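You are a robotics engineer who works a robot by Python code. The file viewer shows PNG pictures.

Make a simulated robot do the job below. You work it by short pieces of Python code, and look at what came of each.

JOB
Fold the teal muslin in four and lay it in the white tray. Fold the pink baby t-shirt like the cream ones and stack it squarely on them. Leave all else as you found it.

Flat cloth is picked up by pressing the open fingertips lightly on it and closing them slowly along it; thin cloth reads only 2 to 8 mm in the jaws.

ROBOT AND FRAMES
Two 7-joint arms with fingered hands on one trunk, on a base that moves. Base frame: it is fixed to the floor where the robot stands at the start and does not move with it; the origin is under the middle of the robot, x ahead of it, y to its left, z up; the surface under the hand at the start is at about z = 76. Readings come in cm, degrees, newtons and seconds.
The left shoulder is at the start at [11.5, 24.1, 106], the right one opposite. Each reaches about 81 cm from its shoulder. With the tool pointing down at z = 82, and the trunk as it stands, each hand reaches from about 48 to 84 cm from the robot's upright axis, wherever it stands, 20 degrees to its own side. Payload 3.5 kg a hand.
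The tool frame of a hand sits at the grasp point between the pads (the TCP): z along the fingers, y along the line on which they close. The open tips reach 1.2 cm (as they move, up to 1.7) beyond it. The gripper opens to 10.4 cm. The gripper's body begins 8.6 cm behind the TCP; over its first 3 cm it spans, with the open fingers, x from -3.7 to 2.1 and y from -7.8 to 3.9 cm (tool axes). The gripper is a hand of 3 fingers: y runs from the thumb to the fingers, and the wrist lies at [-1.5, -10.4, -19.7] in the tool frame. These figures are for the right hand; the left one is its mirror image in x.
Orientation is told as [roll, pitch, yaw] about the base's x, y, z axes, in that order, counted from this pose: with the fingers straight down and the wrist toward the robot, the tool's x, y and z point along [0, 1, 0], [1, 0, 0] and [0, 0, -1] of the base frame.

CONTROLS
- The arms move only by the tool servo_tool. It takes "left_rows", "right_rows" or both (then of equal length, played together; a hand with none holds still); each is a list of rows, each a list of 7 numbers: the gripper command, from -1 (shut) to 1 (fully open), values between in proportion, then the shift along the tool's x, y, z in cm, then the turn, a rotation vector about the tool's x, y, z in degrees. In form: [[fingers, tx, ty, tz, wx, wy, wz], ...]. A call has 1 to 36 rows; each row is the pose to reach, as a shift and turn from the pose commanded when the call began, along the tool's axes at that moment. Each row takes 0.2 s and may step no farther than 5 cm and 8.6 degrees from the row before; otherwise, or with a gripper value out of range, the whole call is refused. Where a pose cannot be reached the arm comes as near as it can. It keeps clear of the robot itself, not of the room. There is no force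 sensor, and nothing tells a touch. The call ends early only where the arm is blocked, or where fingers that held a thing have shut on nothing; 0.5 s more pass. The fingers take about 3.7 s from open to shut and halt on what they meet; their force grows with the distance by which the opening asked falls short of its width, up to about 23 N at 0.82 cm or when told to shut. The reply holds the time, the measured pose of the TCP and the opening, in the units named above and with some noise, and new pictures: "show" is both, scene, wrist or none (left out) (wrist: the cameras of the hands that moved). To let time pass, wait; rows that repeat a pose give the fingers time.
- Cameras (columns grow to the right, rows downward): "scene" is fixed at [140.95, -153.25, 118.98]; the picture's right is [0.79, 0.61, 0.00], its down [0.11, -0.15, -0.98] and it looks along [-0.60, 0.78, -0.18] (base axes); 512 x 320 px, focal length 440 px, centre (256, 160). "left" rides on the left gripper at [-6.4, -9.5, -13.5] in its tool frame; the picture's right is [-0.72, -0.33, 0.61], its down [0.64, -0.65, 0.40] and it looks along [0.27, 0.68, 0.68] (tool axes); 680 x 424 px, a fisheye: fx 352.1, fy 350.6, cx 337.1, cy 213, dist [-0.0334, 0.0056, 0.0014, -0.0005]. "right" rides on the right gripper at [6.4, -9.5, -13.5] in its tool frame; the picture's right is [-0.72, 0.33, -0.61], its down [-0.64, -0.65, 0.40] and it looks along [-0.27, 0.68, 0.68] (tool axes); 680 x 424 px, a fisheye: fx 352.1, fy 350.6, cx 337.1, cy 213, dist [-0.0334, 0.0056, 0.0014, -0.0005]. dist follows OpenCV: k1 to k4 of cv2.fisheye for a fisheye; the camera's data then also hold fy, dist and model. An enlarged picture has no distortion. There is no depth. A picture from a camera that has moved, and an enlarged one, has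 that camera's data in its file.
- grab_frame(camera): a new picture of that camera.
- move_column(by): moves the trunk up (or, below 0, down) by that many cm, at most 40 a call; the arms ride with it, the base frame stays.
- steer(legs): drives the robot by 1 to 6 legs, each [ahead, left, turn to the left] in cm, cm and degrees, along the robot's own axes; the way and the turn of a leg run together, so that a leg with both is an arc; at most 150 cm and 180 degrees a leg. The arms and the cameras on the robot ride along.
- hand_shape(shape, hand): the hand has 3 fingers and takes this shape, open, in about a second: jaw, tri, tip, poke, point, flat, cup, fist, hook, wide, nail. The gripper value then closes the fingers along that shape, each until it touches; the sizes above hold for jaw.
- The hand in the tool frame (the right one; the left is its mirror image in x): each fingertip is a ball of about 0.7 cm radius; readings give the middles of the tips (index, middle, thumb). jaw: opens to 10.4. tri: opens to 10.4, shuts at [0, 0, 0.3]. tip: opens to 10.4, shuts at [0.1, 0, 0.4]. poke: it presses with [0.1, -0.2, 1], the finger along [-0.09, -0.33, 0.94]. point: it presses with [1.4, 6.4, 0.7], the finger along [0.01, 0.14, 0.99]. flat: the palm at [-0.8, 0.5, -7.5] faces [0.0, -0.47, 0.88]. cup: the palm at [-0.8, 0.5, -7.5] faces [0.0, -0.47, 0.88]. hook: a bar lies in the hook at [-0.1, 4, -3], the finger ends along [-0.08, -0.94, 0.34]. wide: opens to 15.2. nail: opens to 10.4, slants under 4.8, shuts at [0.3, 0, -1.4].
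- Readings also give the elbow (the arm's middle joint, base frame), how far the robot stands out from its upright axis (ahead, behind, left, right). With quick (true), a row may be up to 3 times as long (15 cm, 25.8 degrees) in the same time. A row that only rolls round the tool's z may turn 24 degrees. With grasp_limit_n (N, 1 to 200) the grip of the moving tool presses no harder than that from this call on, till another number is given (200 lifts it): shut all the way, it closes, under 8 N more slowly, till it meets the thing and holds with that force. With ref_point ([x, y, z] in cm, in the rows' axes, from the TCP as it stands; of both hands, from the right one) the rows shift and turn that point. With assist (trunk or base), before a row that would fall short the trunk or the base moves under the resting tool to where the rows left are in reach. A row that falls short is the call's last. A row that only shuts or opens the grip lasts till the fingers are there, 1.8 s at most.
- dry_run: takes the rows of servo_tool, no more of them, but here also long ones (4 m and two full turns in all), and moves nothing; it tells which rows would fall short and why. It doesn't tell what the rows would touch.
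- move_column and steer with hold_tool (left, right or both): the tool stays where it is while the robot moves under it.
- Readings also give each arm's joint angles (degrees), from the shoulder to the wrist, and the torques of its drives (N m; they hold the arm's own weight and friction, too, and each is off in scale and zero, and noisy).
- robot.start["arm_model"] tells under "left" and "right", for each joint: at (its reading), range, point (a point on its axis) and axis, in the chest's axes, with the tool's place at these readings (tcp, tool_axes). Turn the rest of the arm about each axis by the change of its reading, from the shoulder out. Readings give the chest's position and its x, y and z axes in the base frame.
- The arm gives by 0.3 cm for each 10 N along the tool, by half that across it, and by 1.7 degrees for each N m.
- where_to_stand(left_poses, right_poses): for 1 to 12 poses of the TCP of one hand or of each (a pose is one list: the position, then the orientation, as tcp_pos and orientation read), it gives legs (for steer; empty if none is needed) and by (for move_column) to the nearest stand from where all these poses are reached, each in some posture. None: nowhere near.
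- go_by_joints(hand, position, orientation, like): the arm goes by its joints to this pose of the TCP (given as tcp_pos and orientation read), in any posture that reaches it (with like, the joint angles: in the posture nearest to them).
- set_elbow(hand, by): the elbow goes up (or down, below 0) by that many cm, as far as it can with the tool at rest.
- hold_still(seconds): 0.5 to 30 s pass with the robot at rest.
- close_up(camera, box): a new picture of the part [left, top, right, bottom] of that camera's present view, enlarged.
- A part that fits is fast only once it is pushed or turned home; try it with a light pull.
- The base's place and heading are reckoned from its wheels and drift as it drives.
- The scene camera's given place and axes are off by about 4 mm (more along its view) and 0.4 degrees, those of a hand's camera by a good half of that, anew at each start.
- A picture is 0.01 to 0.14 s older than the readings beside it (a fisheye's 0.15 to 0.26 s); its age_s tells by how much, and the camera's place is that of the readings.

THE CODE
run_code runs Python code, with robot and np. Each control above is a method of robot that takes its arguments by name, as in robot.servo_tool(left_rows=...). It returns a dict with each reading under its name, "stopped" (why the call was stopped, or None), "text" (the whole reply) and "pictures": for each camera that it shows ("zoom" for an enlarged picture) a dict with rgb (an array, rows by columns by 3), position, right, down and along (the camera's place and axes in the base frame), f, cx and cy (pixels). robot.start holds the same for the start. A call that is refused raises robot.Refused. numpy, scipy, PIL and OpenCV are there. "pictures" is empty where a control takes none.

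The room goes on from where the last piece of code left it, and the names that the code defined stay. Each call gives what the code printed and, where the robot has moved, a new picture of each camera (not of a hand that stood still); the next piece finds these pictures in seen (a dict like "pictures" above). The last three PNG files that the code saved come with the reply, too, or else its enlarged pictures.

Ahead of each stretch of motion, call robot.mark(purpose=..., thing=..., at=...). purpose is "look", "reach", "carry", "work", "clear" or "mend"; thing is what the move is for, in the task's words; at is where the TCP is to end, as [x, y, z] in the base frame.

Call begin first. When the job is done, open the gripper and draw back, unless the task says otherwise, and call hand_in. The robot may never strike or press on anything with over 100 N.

Request:
begin()

```text
The code runs in /workdir/runs/start0.
clock: 0.0
left_tcp_pos: [49.67, -6.95, 108.1]
left_orientation: [0.0, 0.0, 0.2]
left_opening: 10.38
left_shape: jaw
left_fingertips: [[-0.59, 5.79, 0.31], [1.1, 5.93, 0.44], [-0.02, -5.94, 0.17]]
left_joint angles: [120.7, -3.9, -63.1, 87.2, 64.3, -115.2, 80.2]
left_joint torques: [11.81, 1.88, 4.68, 1.53, -0.68, -0.05, -0.13]
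left_elbow: [40.1, 19.4, 115.1]
right_tcp_pos: [36.15, -42.51, 92.6]
right_orientation: [0.0, 0.1, 0.0]
right_opening: 10.35
right_shape: jaw
right_fingertips: [[0.58, 5.83, 0.34], [-1.09, 5.89, 0.43], [0.03, -5.93, 0.19]]
right_joint angles: [-18.4, 59.9, 68.9, 140.1, 80.6, -94.6, 21.4]
right_joint torques: [1.74, 8.11, 4.24, -1.07, -0.1, 0.58, 0.19]
right_elbow: [5.3, -51.5, 94.8]
trunk travel left (down, up): [-15.9, 59.5]
robot x, y, heading: [-0.16, -0.37, 0.1]
stands out: [57.0, 24.0, 30.0, 58.0]
chest position: [9.61, -0.0, 106.53]
chest axes: [[0.9637, 0.0, -0.267], [0.0, 1.0, 0.0], [0.267, 0.0, 0.9637]]
at 0 s; pictures: scene, right, left
```

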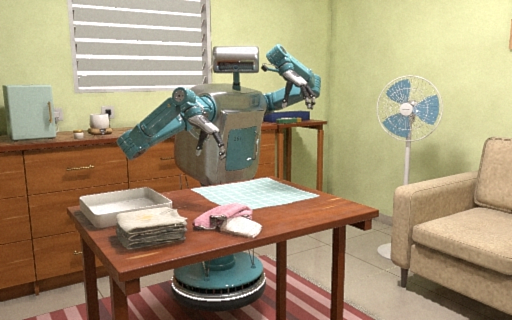

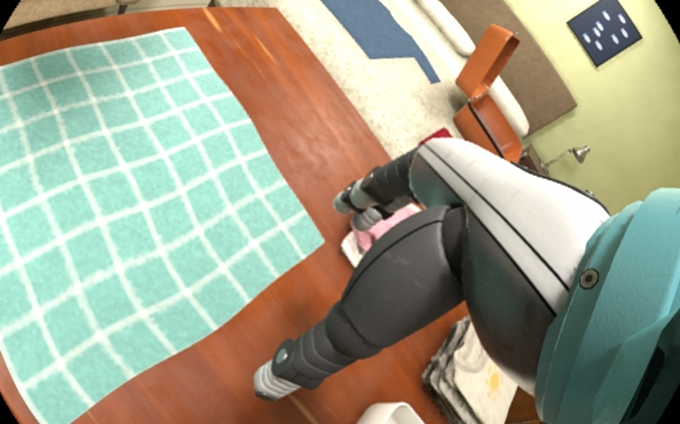

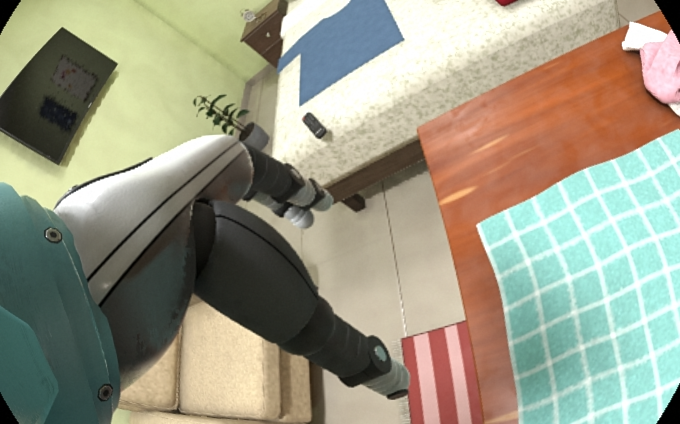

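```python
import json
print(robot.start.keys())
for k,v in robot.start['pictures'].items():
    print(k,{a:b for a,b in v.items() if a!='rgb'})
print(robot.start['arm_model'])
from PIL import Image
r=robot.close_up(camera='scene',box=[60,160,390,300]); Image.fromarray(r['pictures']['zoom']['rgb']).save('a.png'); print(r['pictures']['zoom']['rgb'].shape, r['text'])
r=robot.close_up(camera='scene',box=[180,190,280,250]); Image.fromarray(r['pictures']['zoom']['rgb']).save('b.png')
r=robot.close_up(camera='scene',box=[100,195,200,257]); Image.fromarray(r['pictures']['zoom']['rgb']).save('c.png')
```

```text
dict_keys(['stopped', 'text', 'clock', 'left_tcp_pos', 'left_orientation', 'left_opening', 'left_shape', 'left_fingertips', 'left_joint angles', 'left_joint torques', 'left_elbow', 'right_tcp_pos', 'right_orientation', 'right_opening', 'right_shape', 'right_fingertips', 'right_joint angles', 'right_joint torques', 'right_elbow', 'trunk travel left (down, up)', 'robot x, y, heading', 'stands out', 'chest position', 'chest axes', 'pictures', 'arm_model'])
scene {'position': array([ 140.95, -153.25,  118.98]), 'right': array([0.7919, 0.6106, 0.    ]), 'down': array([ 0.1121, -0.1454, -0.983 ]), 'along': array([-0.6002,  0.7785, -0.1836]), 'f': 439.6, 'cx': 256.0, 'cy': 160.0, 'age_s': 0.09}
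right {'position': array([ 26.68, -36.04, 106.14]), 'right': array([ 0.3276, -0.7189,  0.6131]), 'down': array([-0.6548, -0.6406, -0.4012]), 'along': array([ 0.6811, -0.27  , -0.6806]), 'f': 352.1, 'cx': 337.1, 'cy': 213.0, 'fy': 350.6, 'dist': array([-0.0334,  0.0056,  0.0014, -0.0005]), 'model': 'fisheye', 'age_s': 0.215}
left {'position': array([ 40.22, -13.36, 121.75]), 'right': array([-0.3247, -0.7205, -0.6128]), 'down': array([-0.6547,  0.6388, -0.4041]), 'along': array([ 0.6826,  0.27  , -0.6791]), 'f': 352.1, 'cx': 337.1, 'cy': 213.0, 'fy': 350.6, 'dist': array([-0.0334,  0.0056,  0.0014, -0.0005]), 'model': 'fisheye', 'age_s': 0.179}
{'left': {'at': [120.68, -3.92, -63.12, 87.25, 64.33, -115.2, 80.2], 'range': [[-66.0, 170.0], [-23.0, 147.0], [-147.0, 147.0], [2.0, 144.0], [-164.0, 164.0], [-115.0, 115.0], [-172.0, 172.0]], 'point': [[2.0, 17.35, 0.0], [2.0, 24.05, 0.0], [9.76, 23.43, 4.61], [27.06, 19.43, 16.38], [27.41, 11.41, 21.19], [22.84, -5.48, 28.42], [27.2, -5.47, 25.07]], 'axis': [[0.0, -1.0, 0.0], [-0.5103, 0.0, 0.86], [-0.858, 0.0684, -0.5091], [0.4286, -0.4511, -0.7829], [0.2416, 0.8921, -0.3817], [-0.599, -0.1724, -0.782], [-0.7937, -0.002, 0.6083]], 'slides': [False, False, False, False, False, False, False], 'tcp': [38.19, -6.95, 12.21], 'tool_axes': [[-0.003, 1.0, -0.0005], [0.9635, 0.003, 0.2677], [0.2677, 0.0003, -0.9635]]}, 'right': {'at': [-18.4, 59.94, 68.94, 140.05, 80.61, -94.57, 21.38], 'range': [[-66.0, 170.0], [-23.0, 147.0], [-147.0, 147.0], [2.0, 144.0], [-164.0, 164.0], [-115.0, 115.0], [-172.0, 172.0]], 'point': [[2.0, -17.35, 0.0], [2.0, -24.05, 0.0], [0.57, -31.88, -4.3], [-1.06, -51.5, -12.46], [4.45, -50.89, -4.92], [13.99, -44.01, 9.92], [18.35, -44.01, 6.56]], 'axis': [[0.0, -1.0, 0.0], [-0.9489, 0.0, 0.3156], [-0.1581, -0.8655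, -0.4753], [-0.7874, -0.18, 0.5896], [0.5038, 0.3633, 0.7837], [0.2221, -0.9312, 0.289], [0.792, -0.0006, -0.6106]], 'slides': [False, False, False, False, False, False, False], 'tcp': [29.29, -42.51, -6.33], 'tool_axes': [[0.0005, 1.0, -0.0003], [0.9642, -0.0004, 0.265], [0.265, -0.0005, -0.9642]]}}
(320, 512, 3) 1.55 times; it has an f, cx and cy of its own
at 0 s; pictures: a.png, b.png, c.png
```

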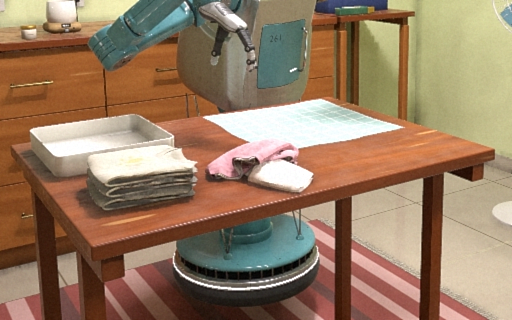

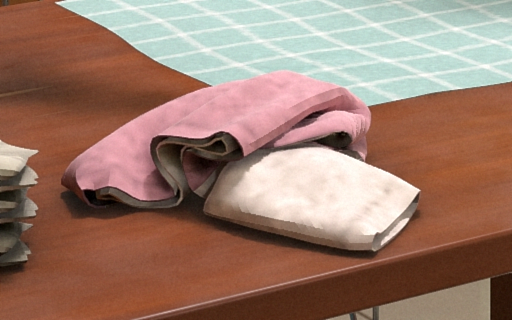

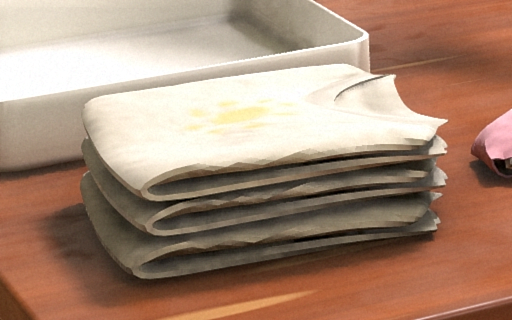

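```python
import cv2
from scipy.spatial.transform import Rotation as Rot
def project(cam,P):
    P=np.asarray(P,float); d=P-np.array(cam['position'])
    x=d@np.array(cam['right']); y=d@np.array(cam['down']); z=d@np.array(cam['along'])
    if cam.get('model')=='fisheye':
        r=np.hypot(x,y); th=np.arctan2(r,z); k=cam['dist']
        td=th*(1+k[0]*th**2+k[1]*th**4+k[2]*th**6+k[3]*th**8)
        s=td/np.maximum(r,1e-9)
        u=cam['f']*x*s+cam['cx']; v=cam['fy']*y*s+cam['cy']
        bad=th>1.45
    else:
        zz=np.where(z>1e-3,z,1e-3)
        u=cam['f']*x/zz+cam['cx']; v=cam.get('fy',cam['f'])*y/zz+cam['cy']; bad=z<=1e-3
    u=np.where(bad,-1e4,u); v=np.where(bad,-1e4,v)
    return np.stack([u,v],-1)
def ray(cam,u,v):
    a=(u-cam['cx'])/cam['f']; b=(v-cam['cy'])/cam.get('fy',cam['f'])
    if cam.get('model')=='fisheye':
        td=np.hypot(a,b); k=cam['dist']; th=td
        for _ in range(20):
            th=td/(1+k[0]*th**2+k[1]*th**4+k[2]*th**6+k[3]*th**8)
        s=np.sin(th)/max(td,1e-9); d=np.array([a*s,b*s,np.cos(th)])
    else: d=np.array([a,b,1.])
    w=d[0]*np.array(cam['right'])+d[1]*np.array(cam['down'])+d[2]*np.array(cam['along'])
    return w/np.linalg.norm(w)
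def bp(cam,u,v,z=76.):
    w=ray(cam,u,v); p=np.array(cam['position']); return p+w*(z-p[2])/w[2]
def tri(obs):
    A=np.zeros((3,3)); b=np.zeros(3)
    for cam,u,v in obs:
        w=ray(cam,u,v); M=np.eye(3)-np.outer(w,w); A+=M; b+=M@np.array(cam['position'])
    X=np.linalg.solve(A,b)
    res=[np.linalg.norm(np.cross(X-np.array(c['position']),ray(c,u,v))) for c,u,v in obs]
    return X,np.round(res,2)
def ortho(cam,xr,yr,z=76.,s=10,grid=5,name=None):
    # picture: up = +x, left = +y
    xs=np.arange(xr[1],xr[0],-1/s); ys=np.arange(yr[1],yr[0],-1/s)
    X,Y=np.meshgrid(xs,ys,indexing='ij')
    uv=project(cam,np.stack([X,Y,np.full_like(X,z)],-1)).astype(np.float32)
    im=cv2.remap(np.ascontiguousarray(cam['rgb']),uv[...,0],uv[...,1],cv2.INTER_CUBIC)
    if grid:
        ov=im.copy()
        for x in range(int(np.ceil(xr[0]/grid))*grid,int(xr[1])+1,grid):
            r=int(round((xr[1]-x)*s)); cv2.line(ov,(0,r),(im.shape[1],r),(0,0,255),1)
        for y in range(int(np.ceil(yr[0]/grid))*grid,int(yr[1])+1,grid):
            c=int(round((yr[1]-y)*s)); cv2.line(ov,(c,0),(c,im.shape[0]),(0,0,255),1)
        im=cv2.addWeighted(ov,0.3,im,0.7,0)
        for x in range(int(np.ceil(xr[0]/grid))*grid,int(xr[1])+1,grid):
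            r=int(round((xr[1]-x)*s)); cv2.putText(im,str(x),(2,r-2),0,0.4,(255,255,0),1)
        for y in range(int(np.ceil(yr[0]/grid))*grid,int(yr[1])+1,grid):
            c=int(round((yr[1]-y)*s)); cv2.putText(im,str(y),(c+2,12),0,0.4,(255,255,0),1)
    if name: Image.fromarray(im).save(name)
    return im
def zoom(camera,box,name=None):
    r=robot.close_up(camera=camera,box=box); c=r['pictures']['zoom']
    if name: Image.fromarray(c['rgb']).save(name)
    return c
P0=robot.start['pictures']
ortho(P0['right'],(15,100),(-90,20),s=8,name='a.png')
ortho(P0['left'],(15,100),(-90,20),s=8,name='b.png')
zs=zoom('scene',[60,160,390,300])
ortho(zs,(15,100),(-90,20),s=8,name='c.png')
```

```text
at 0 s; pictures: a.png, b.png, c.png
```

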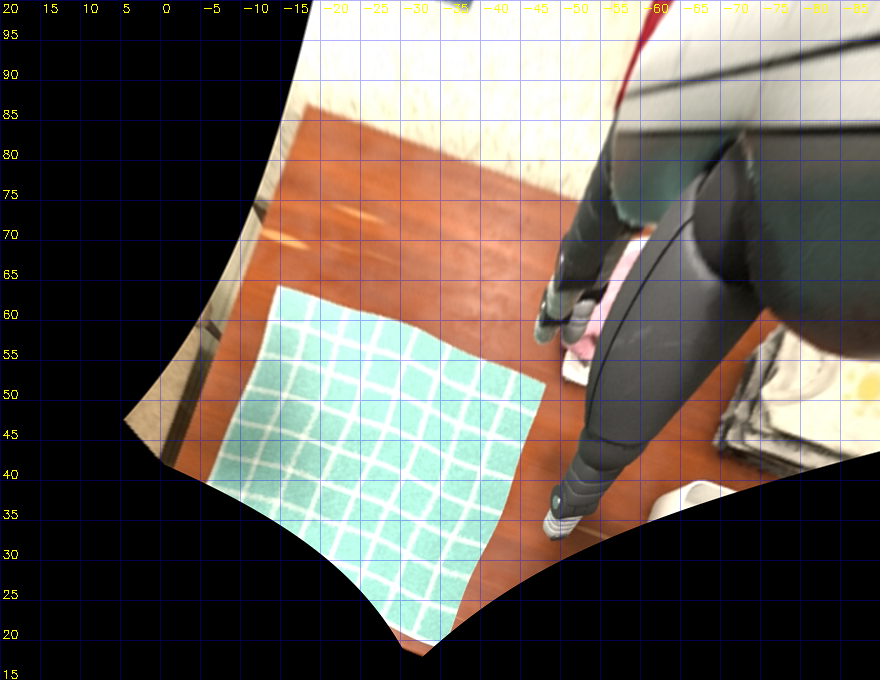

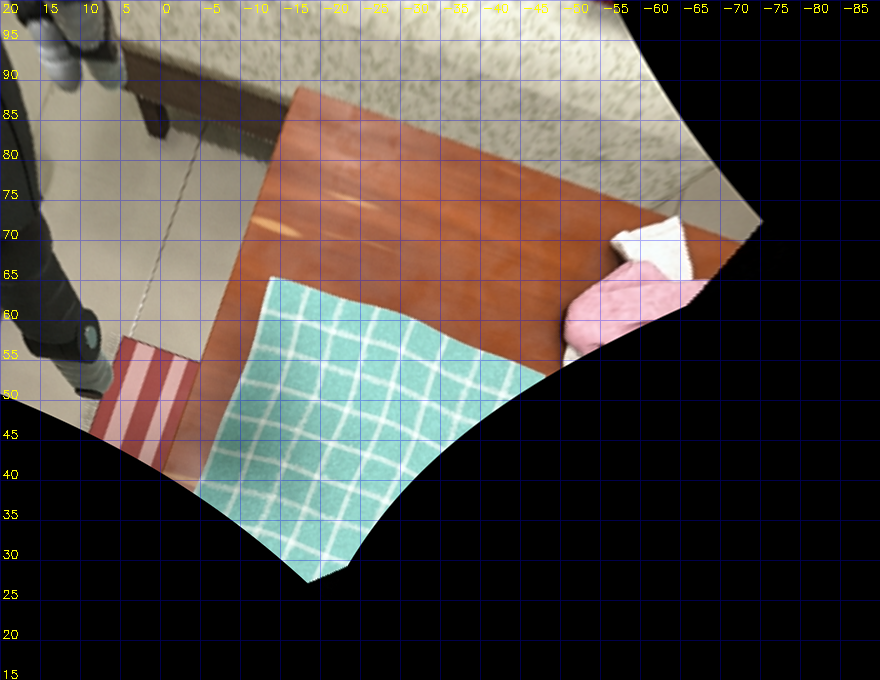

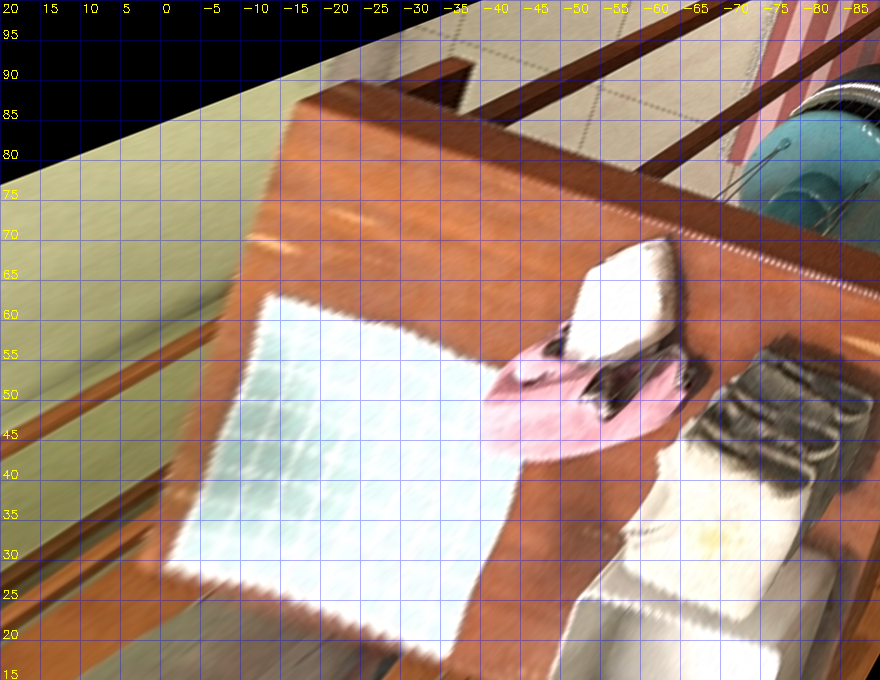

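```python
z1=zoom('right',[130,0,290,100],'a.png')
z2=zoom('left',[400,110,600,260],'b.png')
z3=zoom('scene',[180,165,330,225],'c.png')
for z in (z1,z2,z3): print(z['rgb'].shape,{a:b for a,b in z.items() if a!='rgb'})
```

```text
(680, 680, 3) {'position': array([ 26.68, -36.04, 106.14]), 'right': array([ 0.3276, -0.7189,  0.6131]), 'down': array([-0.6548, -0.6406, -0.4012]), 'along': array([ 0.6811, -0.27  , -0.6806]), 'f': 1008.7, 'cx': 821.4, 'cy': 934.2, 'age_s': 0.215}
(680, 680, 3) {'position': array([ 40.22, -13.36, 121.75]), 'right': array([-0.3247, -0.7205, -0.6128]), 'down': array([-0.6547,  0.6388, -0.4041]), 'along': array([ 0.6826,  0.27  , -0.6791]), 'f': 836.8, 'cx': -151.9, 'cy': 431.4, 'age_s': 0.179}
(320, 512, 3) {'position': array([ 140.95, -153.25,  118.98]), 'right': array([0.7919, 0.6106, 0.    ]), 'down': array([ 0.1121, -0.1454, -0.983 ]), 'along': array([-0.6002,  0.7785, -0.1836]), 'f': 1500.5, 'cx': 259.4, 'cy': 40.5, 'age_s': 0.09}
at 0 s; pictures: a.png, b.png, c.png
```

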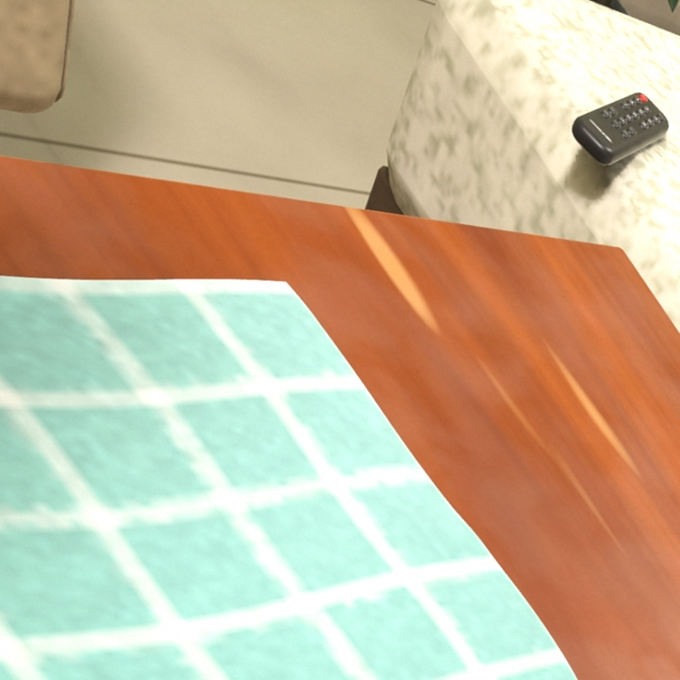

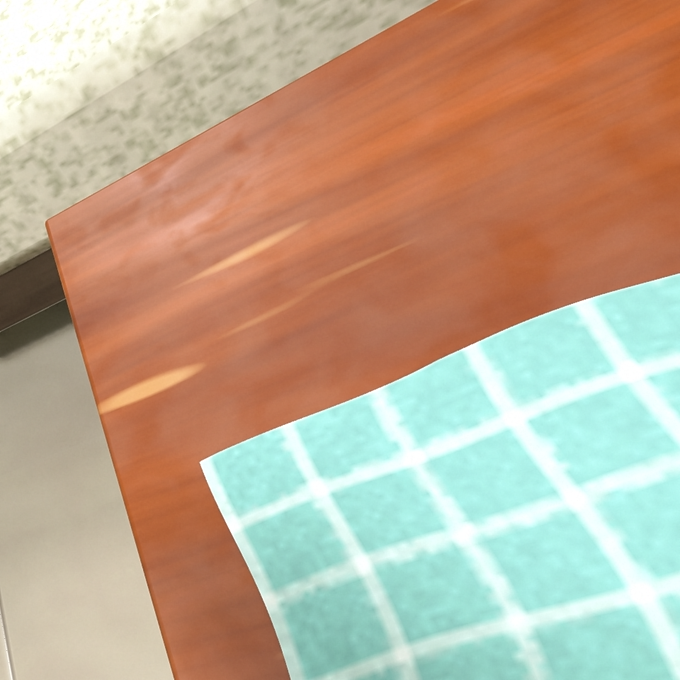

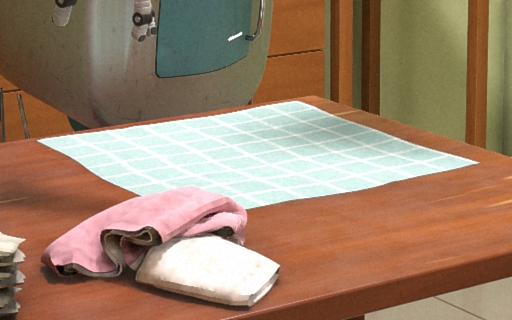

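```python
print(tri([(z1,287,281),(z2,200,462)]), tri([(z1,287,281),(z2,200,462),(z3,479,162)]))
print(tri([(z1,622,248),(z2,49,221)]))
print(tri([(z1,272,389),(z2,318,490)]), tri([(z1,333,483),(z2,413,457)]),tri([(z1,405,574),(z2,513,417)]))
z4=zoom('right',[270,170,430,300],'a.png')
z5=zoom('right',[340,290,540,424],'b.png')
z6=zoom('left',[580,0,680,130],'c.png')
```

```text
(array([ 66.06278695, -13.82869117,  74.63009253]), array([0.01, 0.01])) (array([ 64.46317048, -14.40698906,  76.30673799]), array([0.5 , 0.85, 0.52]))
(array([ 90.56253954, -17.51888882,  74.32429213]), array([0., 0.]))
(array([ 60.69904712, -17.42698983,  74.42703759]), array([0.03, 0.03])) (array([ 59.04655584, -21.67695065,  74.58445841]), array([0.12, 0.12])) (array([ 57.78394606, -25.96524746,  74.7537333 ]), array([0.14, 0.14]))
at 0 s; pictures: a.png, b.png, c.png
```

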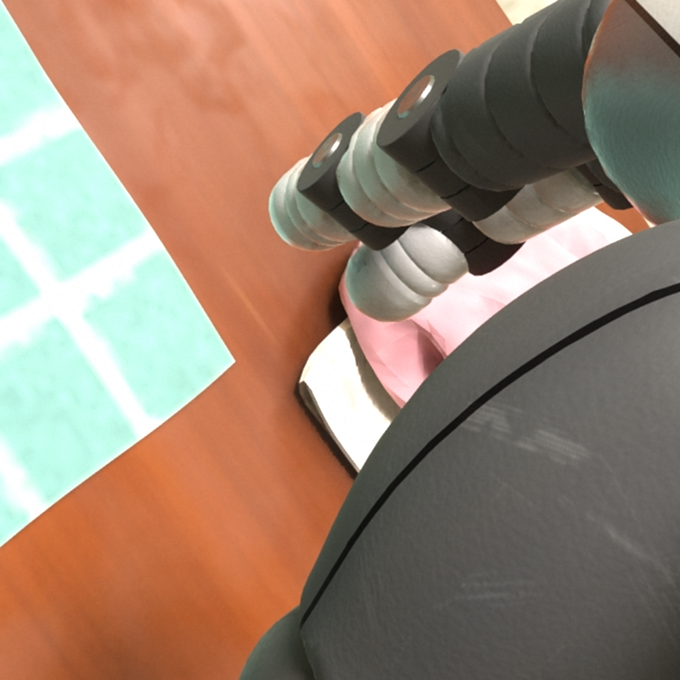

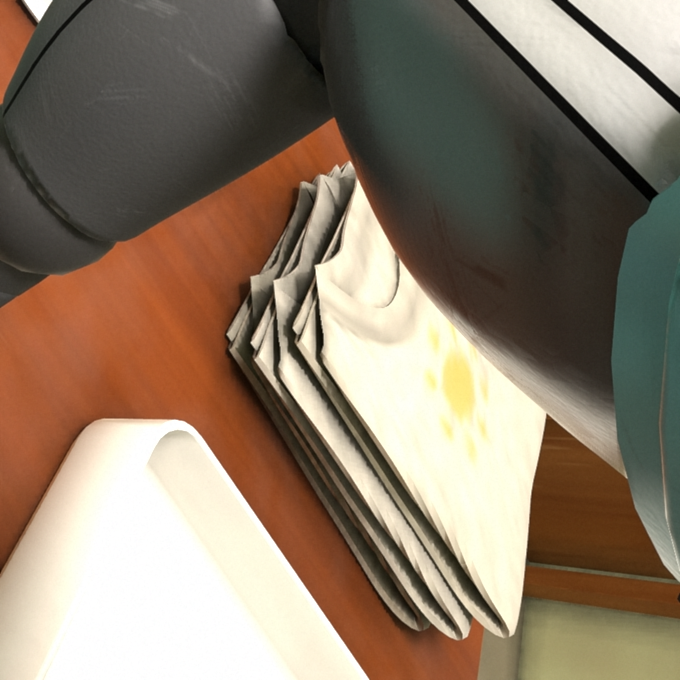

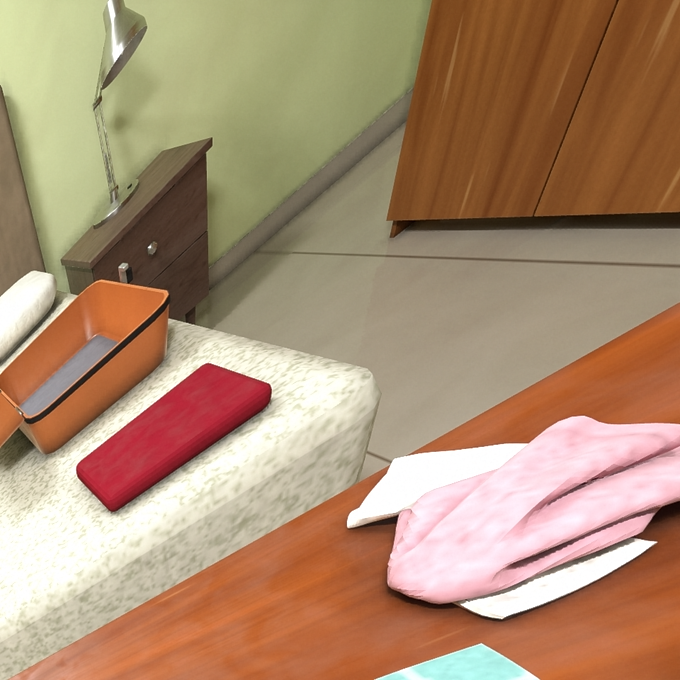

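```python
z7=zoom('scene',[112,200,192,252]); Image.fromarray(cv2.resize(z7['rgb'],None,fx=2,fy=2,interpolation=cv2.INTER_CUBIC)).save('a.png')
z8=zoom('scene',[188,196,268,246]); Image.fromarray(cv2.resize(z8['rgb'],None,fx=2,fy=2,interpolation=cv2.INTER_CUBIC)).save('b.png')
z9=zoom('left',[615,10,680,110],'c.png')
```

```text
at 0 s; pictures: a.png, b.png, c.png
```

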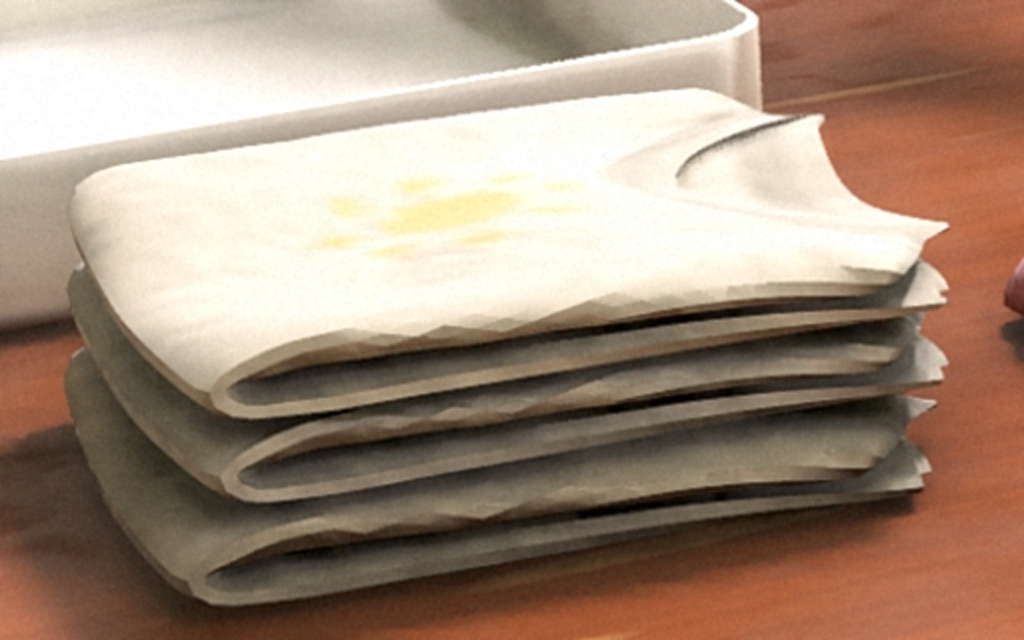

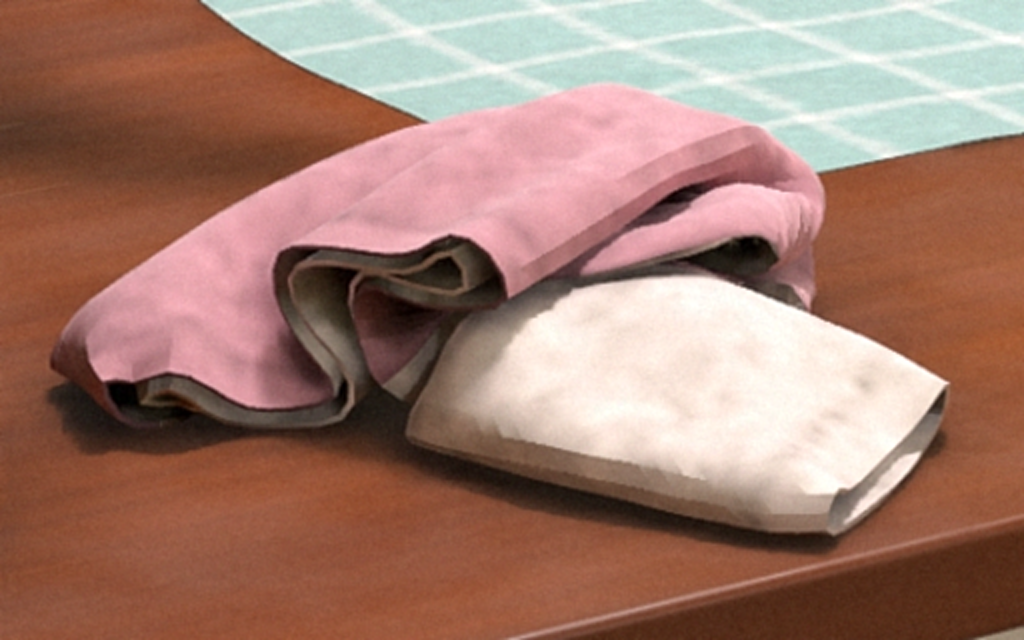

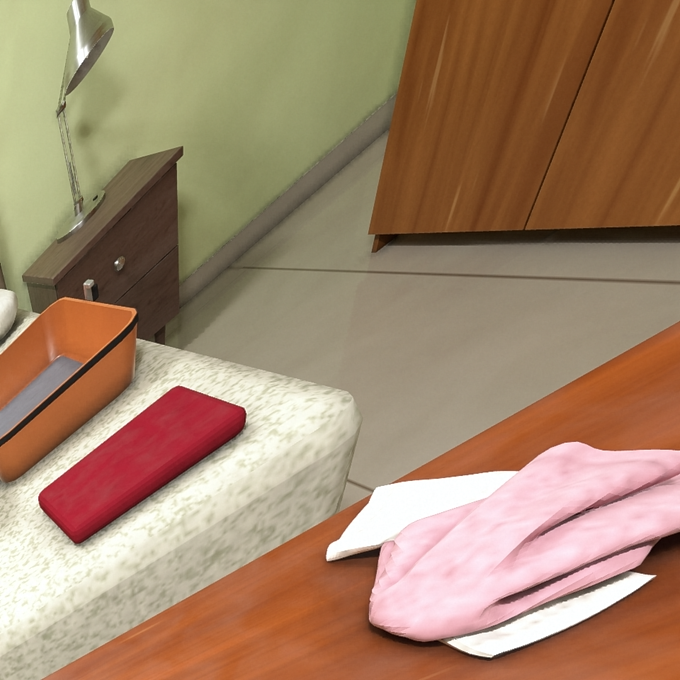

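```python
za=zoom('scene',[60,170,190,251]); Image.fromarray(cv2.resize(za['rgb'],None,fx=2,fy=2,interpolation=cv2.INTER_CUBIC)).save('a.png')
zb=zoom('scene',[0,100,352,320]); Image.fromarray(cv2.resize(zb['rgb'],None,fx=2,fy=2,interpolation=cv2.INTER_CUBIC)).save('b.png')
zc=zoom('scene',[100,30,340,200]); Image.fromarray(cv2.resize(zc['rgb'],None,fx=2,fy=2,interpolation=cv2.INTER_CUBIC)).save('c.png')
```

```text
at 0 s; pictures: a.png, b.png, c.png
```

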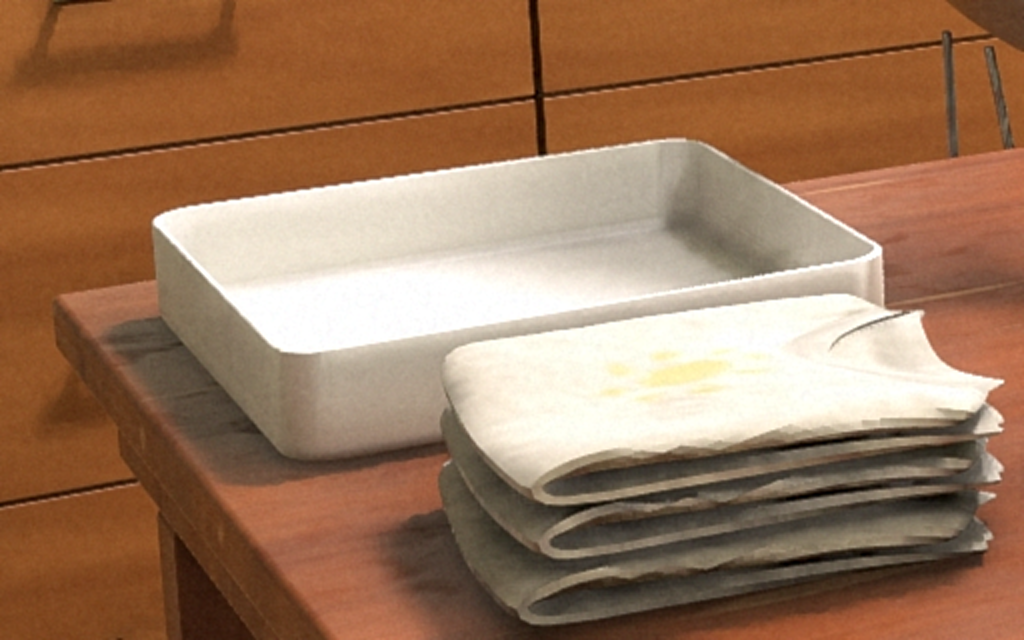

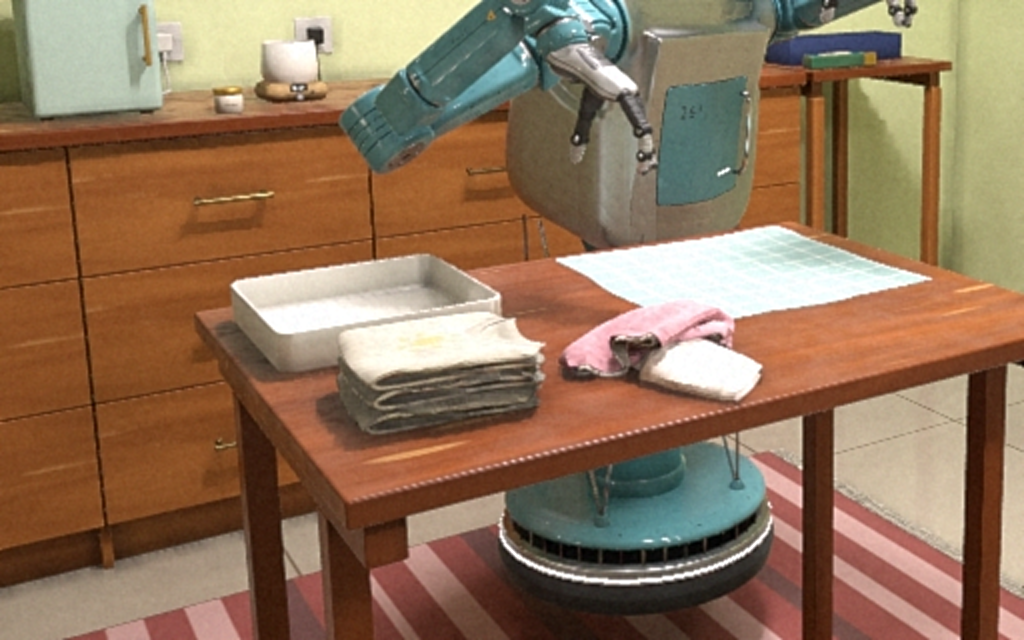

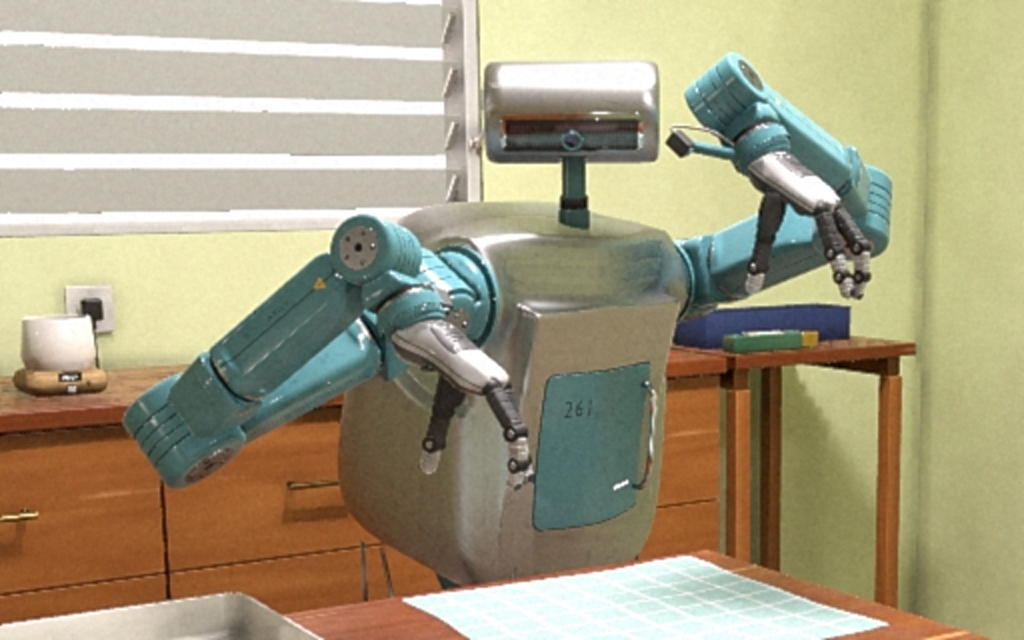

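```python
R0=np.array([[0,1,0],[1,0,0],[0,0,-1.]]).T
def Rof(o): return Rot.from_euler('xyz',o,degrees=True).as_matrix()@R0
def oof(R): return Rot.from_matrix(R@R0.T).as_euler('xyz',degrees=True)
def tips(rd,h): return np.array(rd[h+'_tcp_pos'])+np.array(rd[h+'_fingertips'])@Rof(rd[h+'_orientation']).T
S=robot.start
def overlay(cam,pts,name,k=2,rad=3):
    im=cv2.resize(cam['rgb'],None,fx=k,fy=k,interpolation=cv2.INTER_CUBIC)
    for p in project(cam,pts):
        cv2.circle(im,(int(round((p[0]+.5)*k-.5)),int(round((p[1]+.5)*k-.5))),rad,(255,0,0),1)
    Image.fromarray(im).save(name)
zd=zoom('scene',[170,115,250,165]); overlay(zd,tips(S,'right'),'a.png'); print(project(zd,tips(S,'right'))*2)
ze=zoom('scene',[260,70,340,120]); overlay(ze,tips(S,'left'),'b.png'); print(project(ze,tips(S,'left'))*2)
for p in [(0,585),(105,565),(300,510)]: print(bp(zb,p[0]/2,p[1]/2,0))
```

```text
[[713.08265206 538.55181296]
 [673.10623778 550.93382454]
 [384.78065288 489.91521251]]
[[666.7561921  485.0559649 ]
 [699.48770378 486.60618894]
 [346.56611223 464.08847648]]
[-103.51916514  -63.56000527    0.        ]
[-95.72657973 -47.81762386   0.        ]
[-8.71462754e+01 -1.09375585e+01 -1.42108547e-14]
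at 0 s; pictures: a.png, b.png
```

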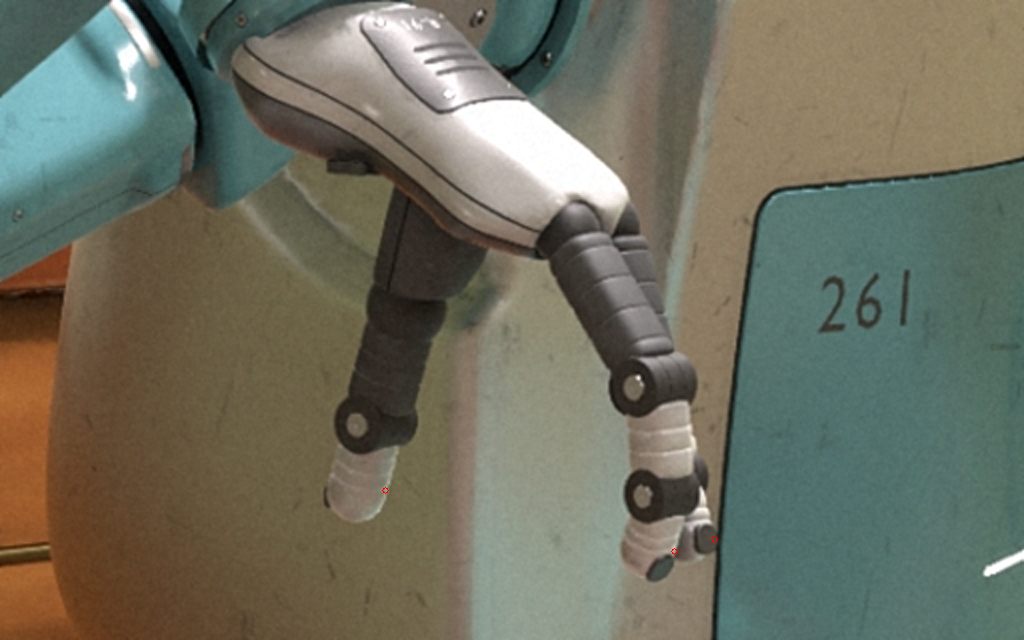

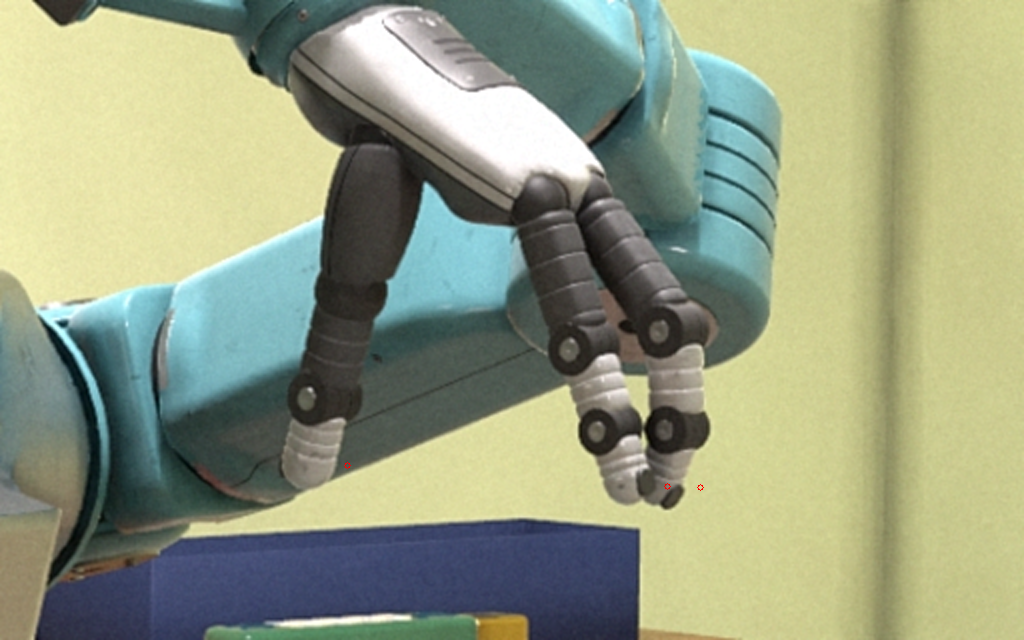

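```python
from scipy.optimize import least_squares
AM=robot.start['arm_model']
def fk(h,q,all_=False):
    m=AM[h]; R=np.eye(3); t=np.zeros(3); pts=[]; axs=[]
    for i in range(7):
        p=np.array(m['point'][i]); a=np.array(m['axis'][i]); a=a/np.linalg.norm(a)
        pts.append(R@p+t); axs.append(R@a)
        th=np.radians(q[i]-m['at'][i]); K=np.array([[0,-a[2],a[1]],[a[2],0,-a[0]],[-a[1],a[0],0]])
        Ri=np.eye(3)+np.sin(th)*K+(1-np.cos(th))*K@K
        t=t+R@(p-Ri@p); R=R@Ri
    pos=R@np.array(m['tcp'])+t; Rt=R@np.array(m['tool_axes']).T
    return (pos,Rt,np.array(pts),np.array(axs)) if all_ else (pos,Rt)
CP=np.array(S['chest position']); CR=np.array(S['chest axes']).T
for h in ('left','right'):
    p,R=fk(h,AM[h]['at']); print(CP+CR@p, oof(CR@R))
    p,R,pts,ax=fk(h,[0]*7,True); print(p,R.round(2),pts.round(1),ax.round(2))
def ik(h,pos,R,q0,cp=CP,cr=CR,it=60,margin=3):
    pos=cr.T@(np.array(pos)-cp); R=cr.T@R
    rg=np.array(AM[h]['range']); lo=rg[:,0]+margin; hi=rg[:,1]-margin
    q=np.clip(np.array(q0,float),lo,hi)
    for _ in range(it):
        p,Rt,pts,ax=fk(h,q,True)
        e=np.r_[pos-p,20*Rot.from_matrix(R@Rt.T).as_rotvec()]
        if np.linalg.norm(e)<0.02: break
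        J=np.vstack([np.cross(ax,p-pts).T,20*ax.T])
        free=np.ones(7,bool)
        for k in range(3):
            Jf=J*free; dq=Jf.T@np.linalg.solve(Jf@Jf.T+1.0*np.eye(6),e)
            dq=np.degrees(dq); dq*=min(1,20/max(abs(dq).max(),1e-9))
            bad=((q<=lo+1e-6)&(dq<0))|((q>=hi-1e-6)&(dq>0))
            if not bad.any(): break
            free&=~bad
        q=np.clip(q+dq,lo,hi)
    return q,np.linalg.norm(e)
seeds=[[20,60,60,100,80,-80,20],[50,40,20,90,60,-80,0],[10,20,20,100,90,-60,0],[60,70,70,80,80,-60,0]]
for yaw in (0,45,90,-45):
    print('yaw',yaw)
    for x in range(85,20,-5):
        s=''
        for y in range(30,-75,-5):
            ok=False
            for q0 in seeds:
                q,e=ik('right',[x,y,77],Rof([0,0,yaw]),q0,it=30)
                if e<0.1: ok=True;break
            s+=' #' if ok else ' .'
        print(x,s)
```

```text
[ 49.673773  -6.95     108.100047] [ 0.01767469 -0.04173652  0.17258482]
[ -1.52331485  22.53461514 -80.03575304] [[ 0.   0.8 -0.6]
 [ 1.   0.   0. ]
 [ 0.  -0.6 -0.8]] [[  2.   17.4   0. ]
 [  2.   24.    0. ]
 [  2.   24.   -9. ]
 [  4.9  24.  -30.2]
 [  2.   24.  -39.1]
 [  2.   24.  -58. ]
 [  2.   24.  -63.5]] [[ 0. -1.  0.]
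 [ 1.  0.  0.]
 [-0.  0.  1.]
 [ 0. -1.  0.]
 [ 0.  0.  1.]
 [-0. -1.  0.]
 [-0. -0.  1.]]
[ 36.146663 -42.51      92.609349] [-0.02645504  0.1180803  -0.02299392]
[ -1.52741445 -22.53271899 -80.04417884] [[ 0.   0.8 -0.6]
 [ 1.   0.   0. ]
 [ 0.  -0.6 -0.8]] [[  2.  -17.4   0. ]
 [  2.  -24.    0. ]
 [  2.  -24.1  -9. ]
 [  4.9 -24.1 -30.2]
 [  2.  -24.  -39.1]
 [  2.  -24.  -58. ]
 [  2.  -24.  -63.5]] [[ 0. -1.  0.]
 [-1.  0. -0.]
 [ 0. -0. -1.]
 [-0. -1. -0.]
 [ 0.  0. -1.]
 [-0. -1. -0.]
 [-0.  0. -1.]]
yaw 0
85  . . . . . . . . . . . . . . . . . . . . .
80  . . . . . . . . . . . . . . . . . . . . .
75  . . . . . . # # # # # # # # # # . . . . .
70  . . . . . # # # # # # # # # # # # . . . .
65  . . . . # # # # # # # # # # # # # # # . .
60  . . . # # # # # # # # # # # # # # # # # .
55  . . . # # # # # # # # # # # # # # # # # .
50  . . . # # # # # # # # # # # # # # # # # #
45  . . . # # # # # # # # # # # # # # # # # #
40  . . . # # # # # . . . . . . # # # # # # #
35  . . . # # # # . . . . . . . . # # # # # #
30  . . . . # # # . . . . . . . . # # # # # #
25  . . . . # # . . . . . . . . . . # # # # #
yaw 45
85  . . . . . . . . . . . . . . . . . . . . .
80  . . . . . . . . . . . . . . . . . . . . .
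75  . . . . . . . . # # # . . . . . . . . . .
70  . . . . . # # # # # # # # # # . . . . . .
65  . . . # # # # # # # # # # # # # . . . . .
60  . . # # # # # # # # # # # # # # # # . . .
55  . . # # # # # # # # # # # # # # # # . . .
50  . . # # # # # # # # # # # # # # # # # . .
45  . # # # # # # # # # # # # # # # # # # # .
40  . # # # # # # # . . . # # # # # # # # # .
35  . . # # # # # . . . . . . # # # # # # # #
30  . . # # # # . . . . . . . . # # # # # # #
25  . . # # # . . . . . . . . . # # # # # # #
yaw 90
85  . . . . . . . . . . . . . . . . . . . . .
80  . . . . . . . . . . . . . . . . . . . . .
75  . . . . . . . . . . . . . . . . . . . . .
70  . . . . . . . . . . . . . . . . . . . . .
65  . . . . . . # # # # # # # . . . . . . . .
60  . . . . # # # # # # # # # # # . . . . . .
55  . . # # # # # # # # # # # # # # . . . . .
50  . . # # # # # # # # # # # # # # # # . . .
45  . # # # # # # # # # # # # # # # # # . . .
40  . # # # # # # # # # # # # # # # # # # . .
35  . # # # # # # # # # # # # # # # # # # # .
30  . # # # # # # . . . . # # # # # # # # # .
25  . # # # # # . . . . . . . # # # # # # # .
yaw -45
85  . . . . . . . . . . . . . . . . . . . . .
80  . . . . . . . . . . . . . . . . . . . . .
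75  . . . . . . . . . # # # # # # # . . . . .
70  . . . . . . . # # # # # # # # # # # . . .
65  . . . . . . # # # # # # # # # # # # # # .
60  . . . . . # # # # # # # # # # # # # # # #
55  . . . . . # # # # # # # # # # # # # # # #
50  . . . . # # # # # # # # # # # # # # # # #
45  . . . . # # # # # # # # # # # # # # # # #
40  . . . . . # # # # # . . . . . # # # # # #
35  . . . . . # . . # . . . . . . . # # # # #
30  . . . . . . . . . . . . . . . . . # # # #
25  . . . . . . . # . . . . . . . . . # # # #
at 0 s; pictures: none, as the robot has not moved
```

```python
def adj(cam,p):
    c=dict(cam); M=np.array([cam['right'],cam['down'],cam['along']]).T
    U,_,Vt=np.linalg.svd(M); M=U@Vt
    M2=M@Rot.from_rotvec(np.radians(p[3:6])).as_matrix()
    c['position']=np.array(cam['position'])+M@np.array(p[:3]); c['right'],c['down'],c['along']=M2.T
    return c
def h2(u,v): return ((u+.5)/2-.5,(v+.5)/2-.5)
tr,tl=tips(S,'right'),tips(S,'left')
known=[('scene',zd,h2(353,493),tr[2]),('scene',zd,h2(645,552),tr[1]),('scene',zd,h2(690,538),tr[0]),
       ('scene',ze,h2(308,463),tl[2]),('scene',ze,h2(628,483),tl[0]),('scene',ze,h2(661,484),tl[1])]
pts={'FL':([('right',z1,(287,281)),('left',z2,(200,462)),('scene',z3,(479,162))],0.25),
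     'TFL':([('right',z1,(622,248)),('left',z2,(49,221)),('scene',zs,(495,150))],0.0),
     'FR':([('right',z4,(235,361)),('left',z6,(481,644))],0.25),
     'g1':([('right',z1,(272,389)),('left',z2,(318,490))],0.25),
     'g2':([('right',z1,(405,574)),('left',z2,(513,417))],0.25),
     'sl':([('scene',z8,h2(948,383)),('left',z6,(347,523))],None),
     'sl2':([('right',z4,(300,383)),('left',z6,(497,615))],None),
     'neck':([('scene',z7,h2(821,116)),('right',z5,(316,265))],None),
     'sun':([('scene',z7,h2(457,212)),('right',z5,(458,385))],None)}
names=list(pts)
X0=np.array([tri([(c,*uv) for _,c,uv in pts[n][0]])[0] for n in names])
def res(x):
    cp={'scene':x[0:6],'left':x[6:12],'right':x[12:18]}; zt=x[18]; X=x[19:].reshape(-1,3); r=[]
    r+=list(cp['scene']/np.array([.4,.4,.8,.3,.3,.3])); r+=list(cp['left']/np.array([.2,.2,.3,.2,.2,.2])); r+=list(cp['right']/np.array([.2,.2,.3,.2,.2,.2]))
    for k,c,uv,P in known: r+=list((project(adj(c,cp[k]),P)-uv)/2.5)
    for n,P in zip(names,X):
        for k,c,uv in pts[n][0]: r+=list((project(adj(c,cp[k]),P)-uv)/(2 if n!='sun' else 6))
        if pts[n][1] is not None: r.append((P[2]-zt-pts[n][1])/0.1)
    return np.array(r)
sol=least_squares(res,np.r_[np.zeros(18),75,X0.ravel()])
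x=sol.x; print(sol.cost, x[:18].reshape(3,6).round(2), x[18]); 
cov=np.linalg.inv(sol.jac.T@sol.jac); print('sd z',cov[18,18]**.5)
for n,P in zip(names,x[19:].reshape(-1,3)): print(n,P.round(2))
CAL={'scene':x[0:6],'left':x[6:12],'right':x[12:18]}; ZT=x[18]
sc=lambda c: adj(c,CAL['scene'])
for n,c,uv in [('TNR',zb,h2(196,314)),('TFR',zb,h2(347,502)),('TNL',z3,(316,95)),('TNR',za,h2(54,297))]: print(n,bp(sc(c),*uv,ZT).round(1))
for n,c,uv in [('NR',z3,(37,141)),('NL',z3,(297,101))]: print(n,bp(sc(c),*uv,ZT+.25).round(1))
```

```text
12.110621931056823 [[ 0.09  0.02 -0.73 -0.02  0.29  0.29]
 [ 0.25  0.09 -0.23  0.05  0.17  0.21]
 [ 0.15 -0.2  -0.44  0.13  0.   -0.1 ]] 75.62070490510774
sd z 0.1946298417852906
FL [ 64.92 -14.13  75.92]
TFL [ 88.72 -17.73  75.65]
FR [ 52.5  -48.35  75.85]
g1 [ 59.69 -17.67  75.8 ]
g2 [ 56.94 -25.92  75.89]
sl [ 69.   -56.01  76.89]
sl2 [ 53.42 -50.55  75.98]
neck [ 47.6  -69.02  81.15]
sun [ 47.32 -79.75  81.55]
TNR [  2.2 -77.8  75.6]
TFR [ 59.7 -98.2  75.6]
TNL [30.3  4.2 75.6]
TNR [  1.8 -77.7  75.6]
NR [ 18.9 -35.5  75.9]
NL [31.  -1.  75.9]
at 0 s; pictures: none, as the robot has not moved
```

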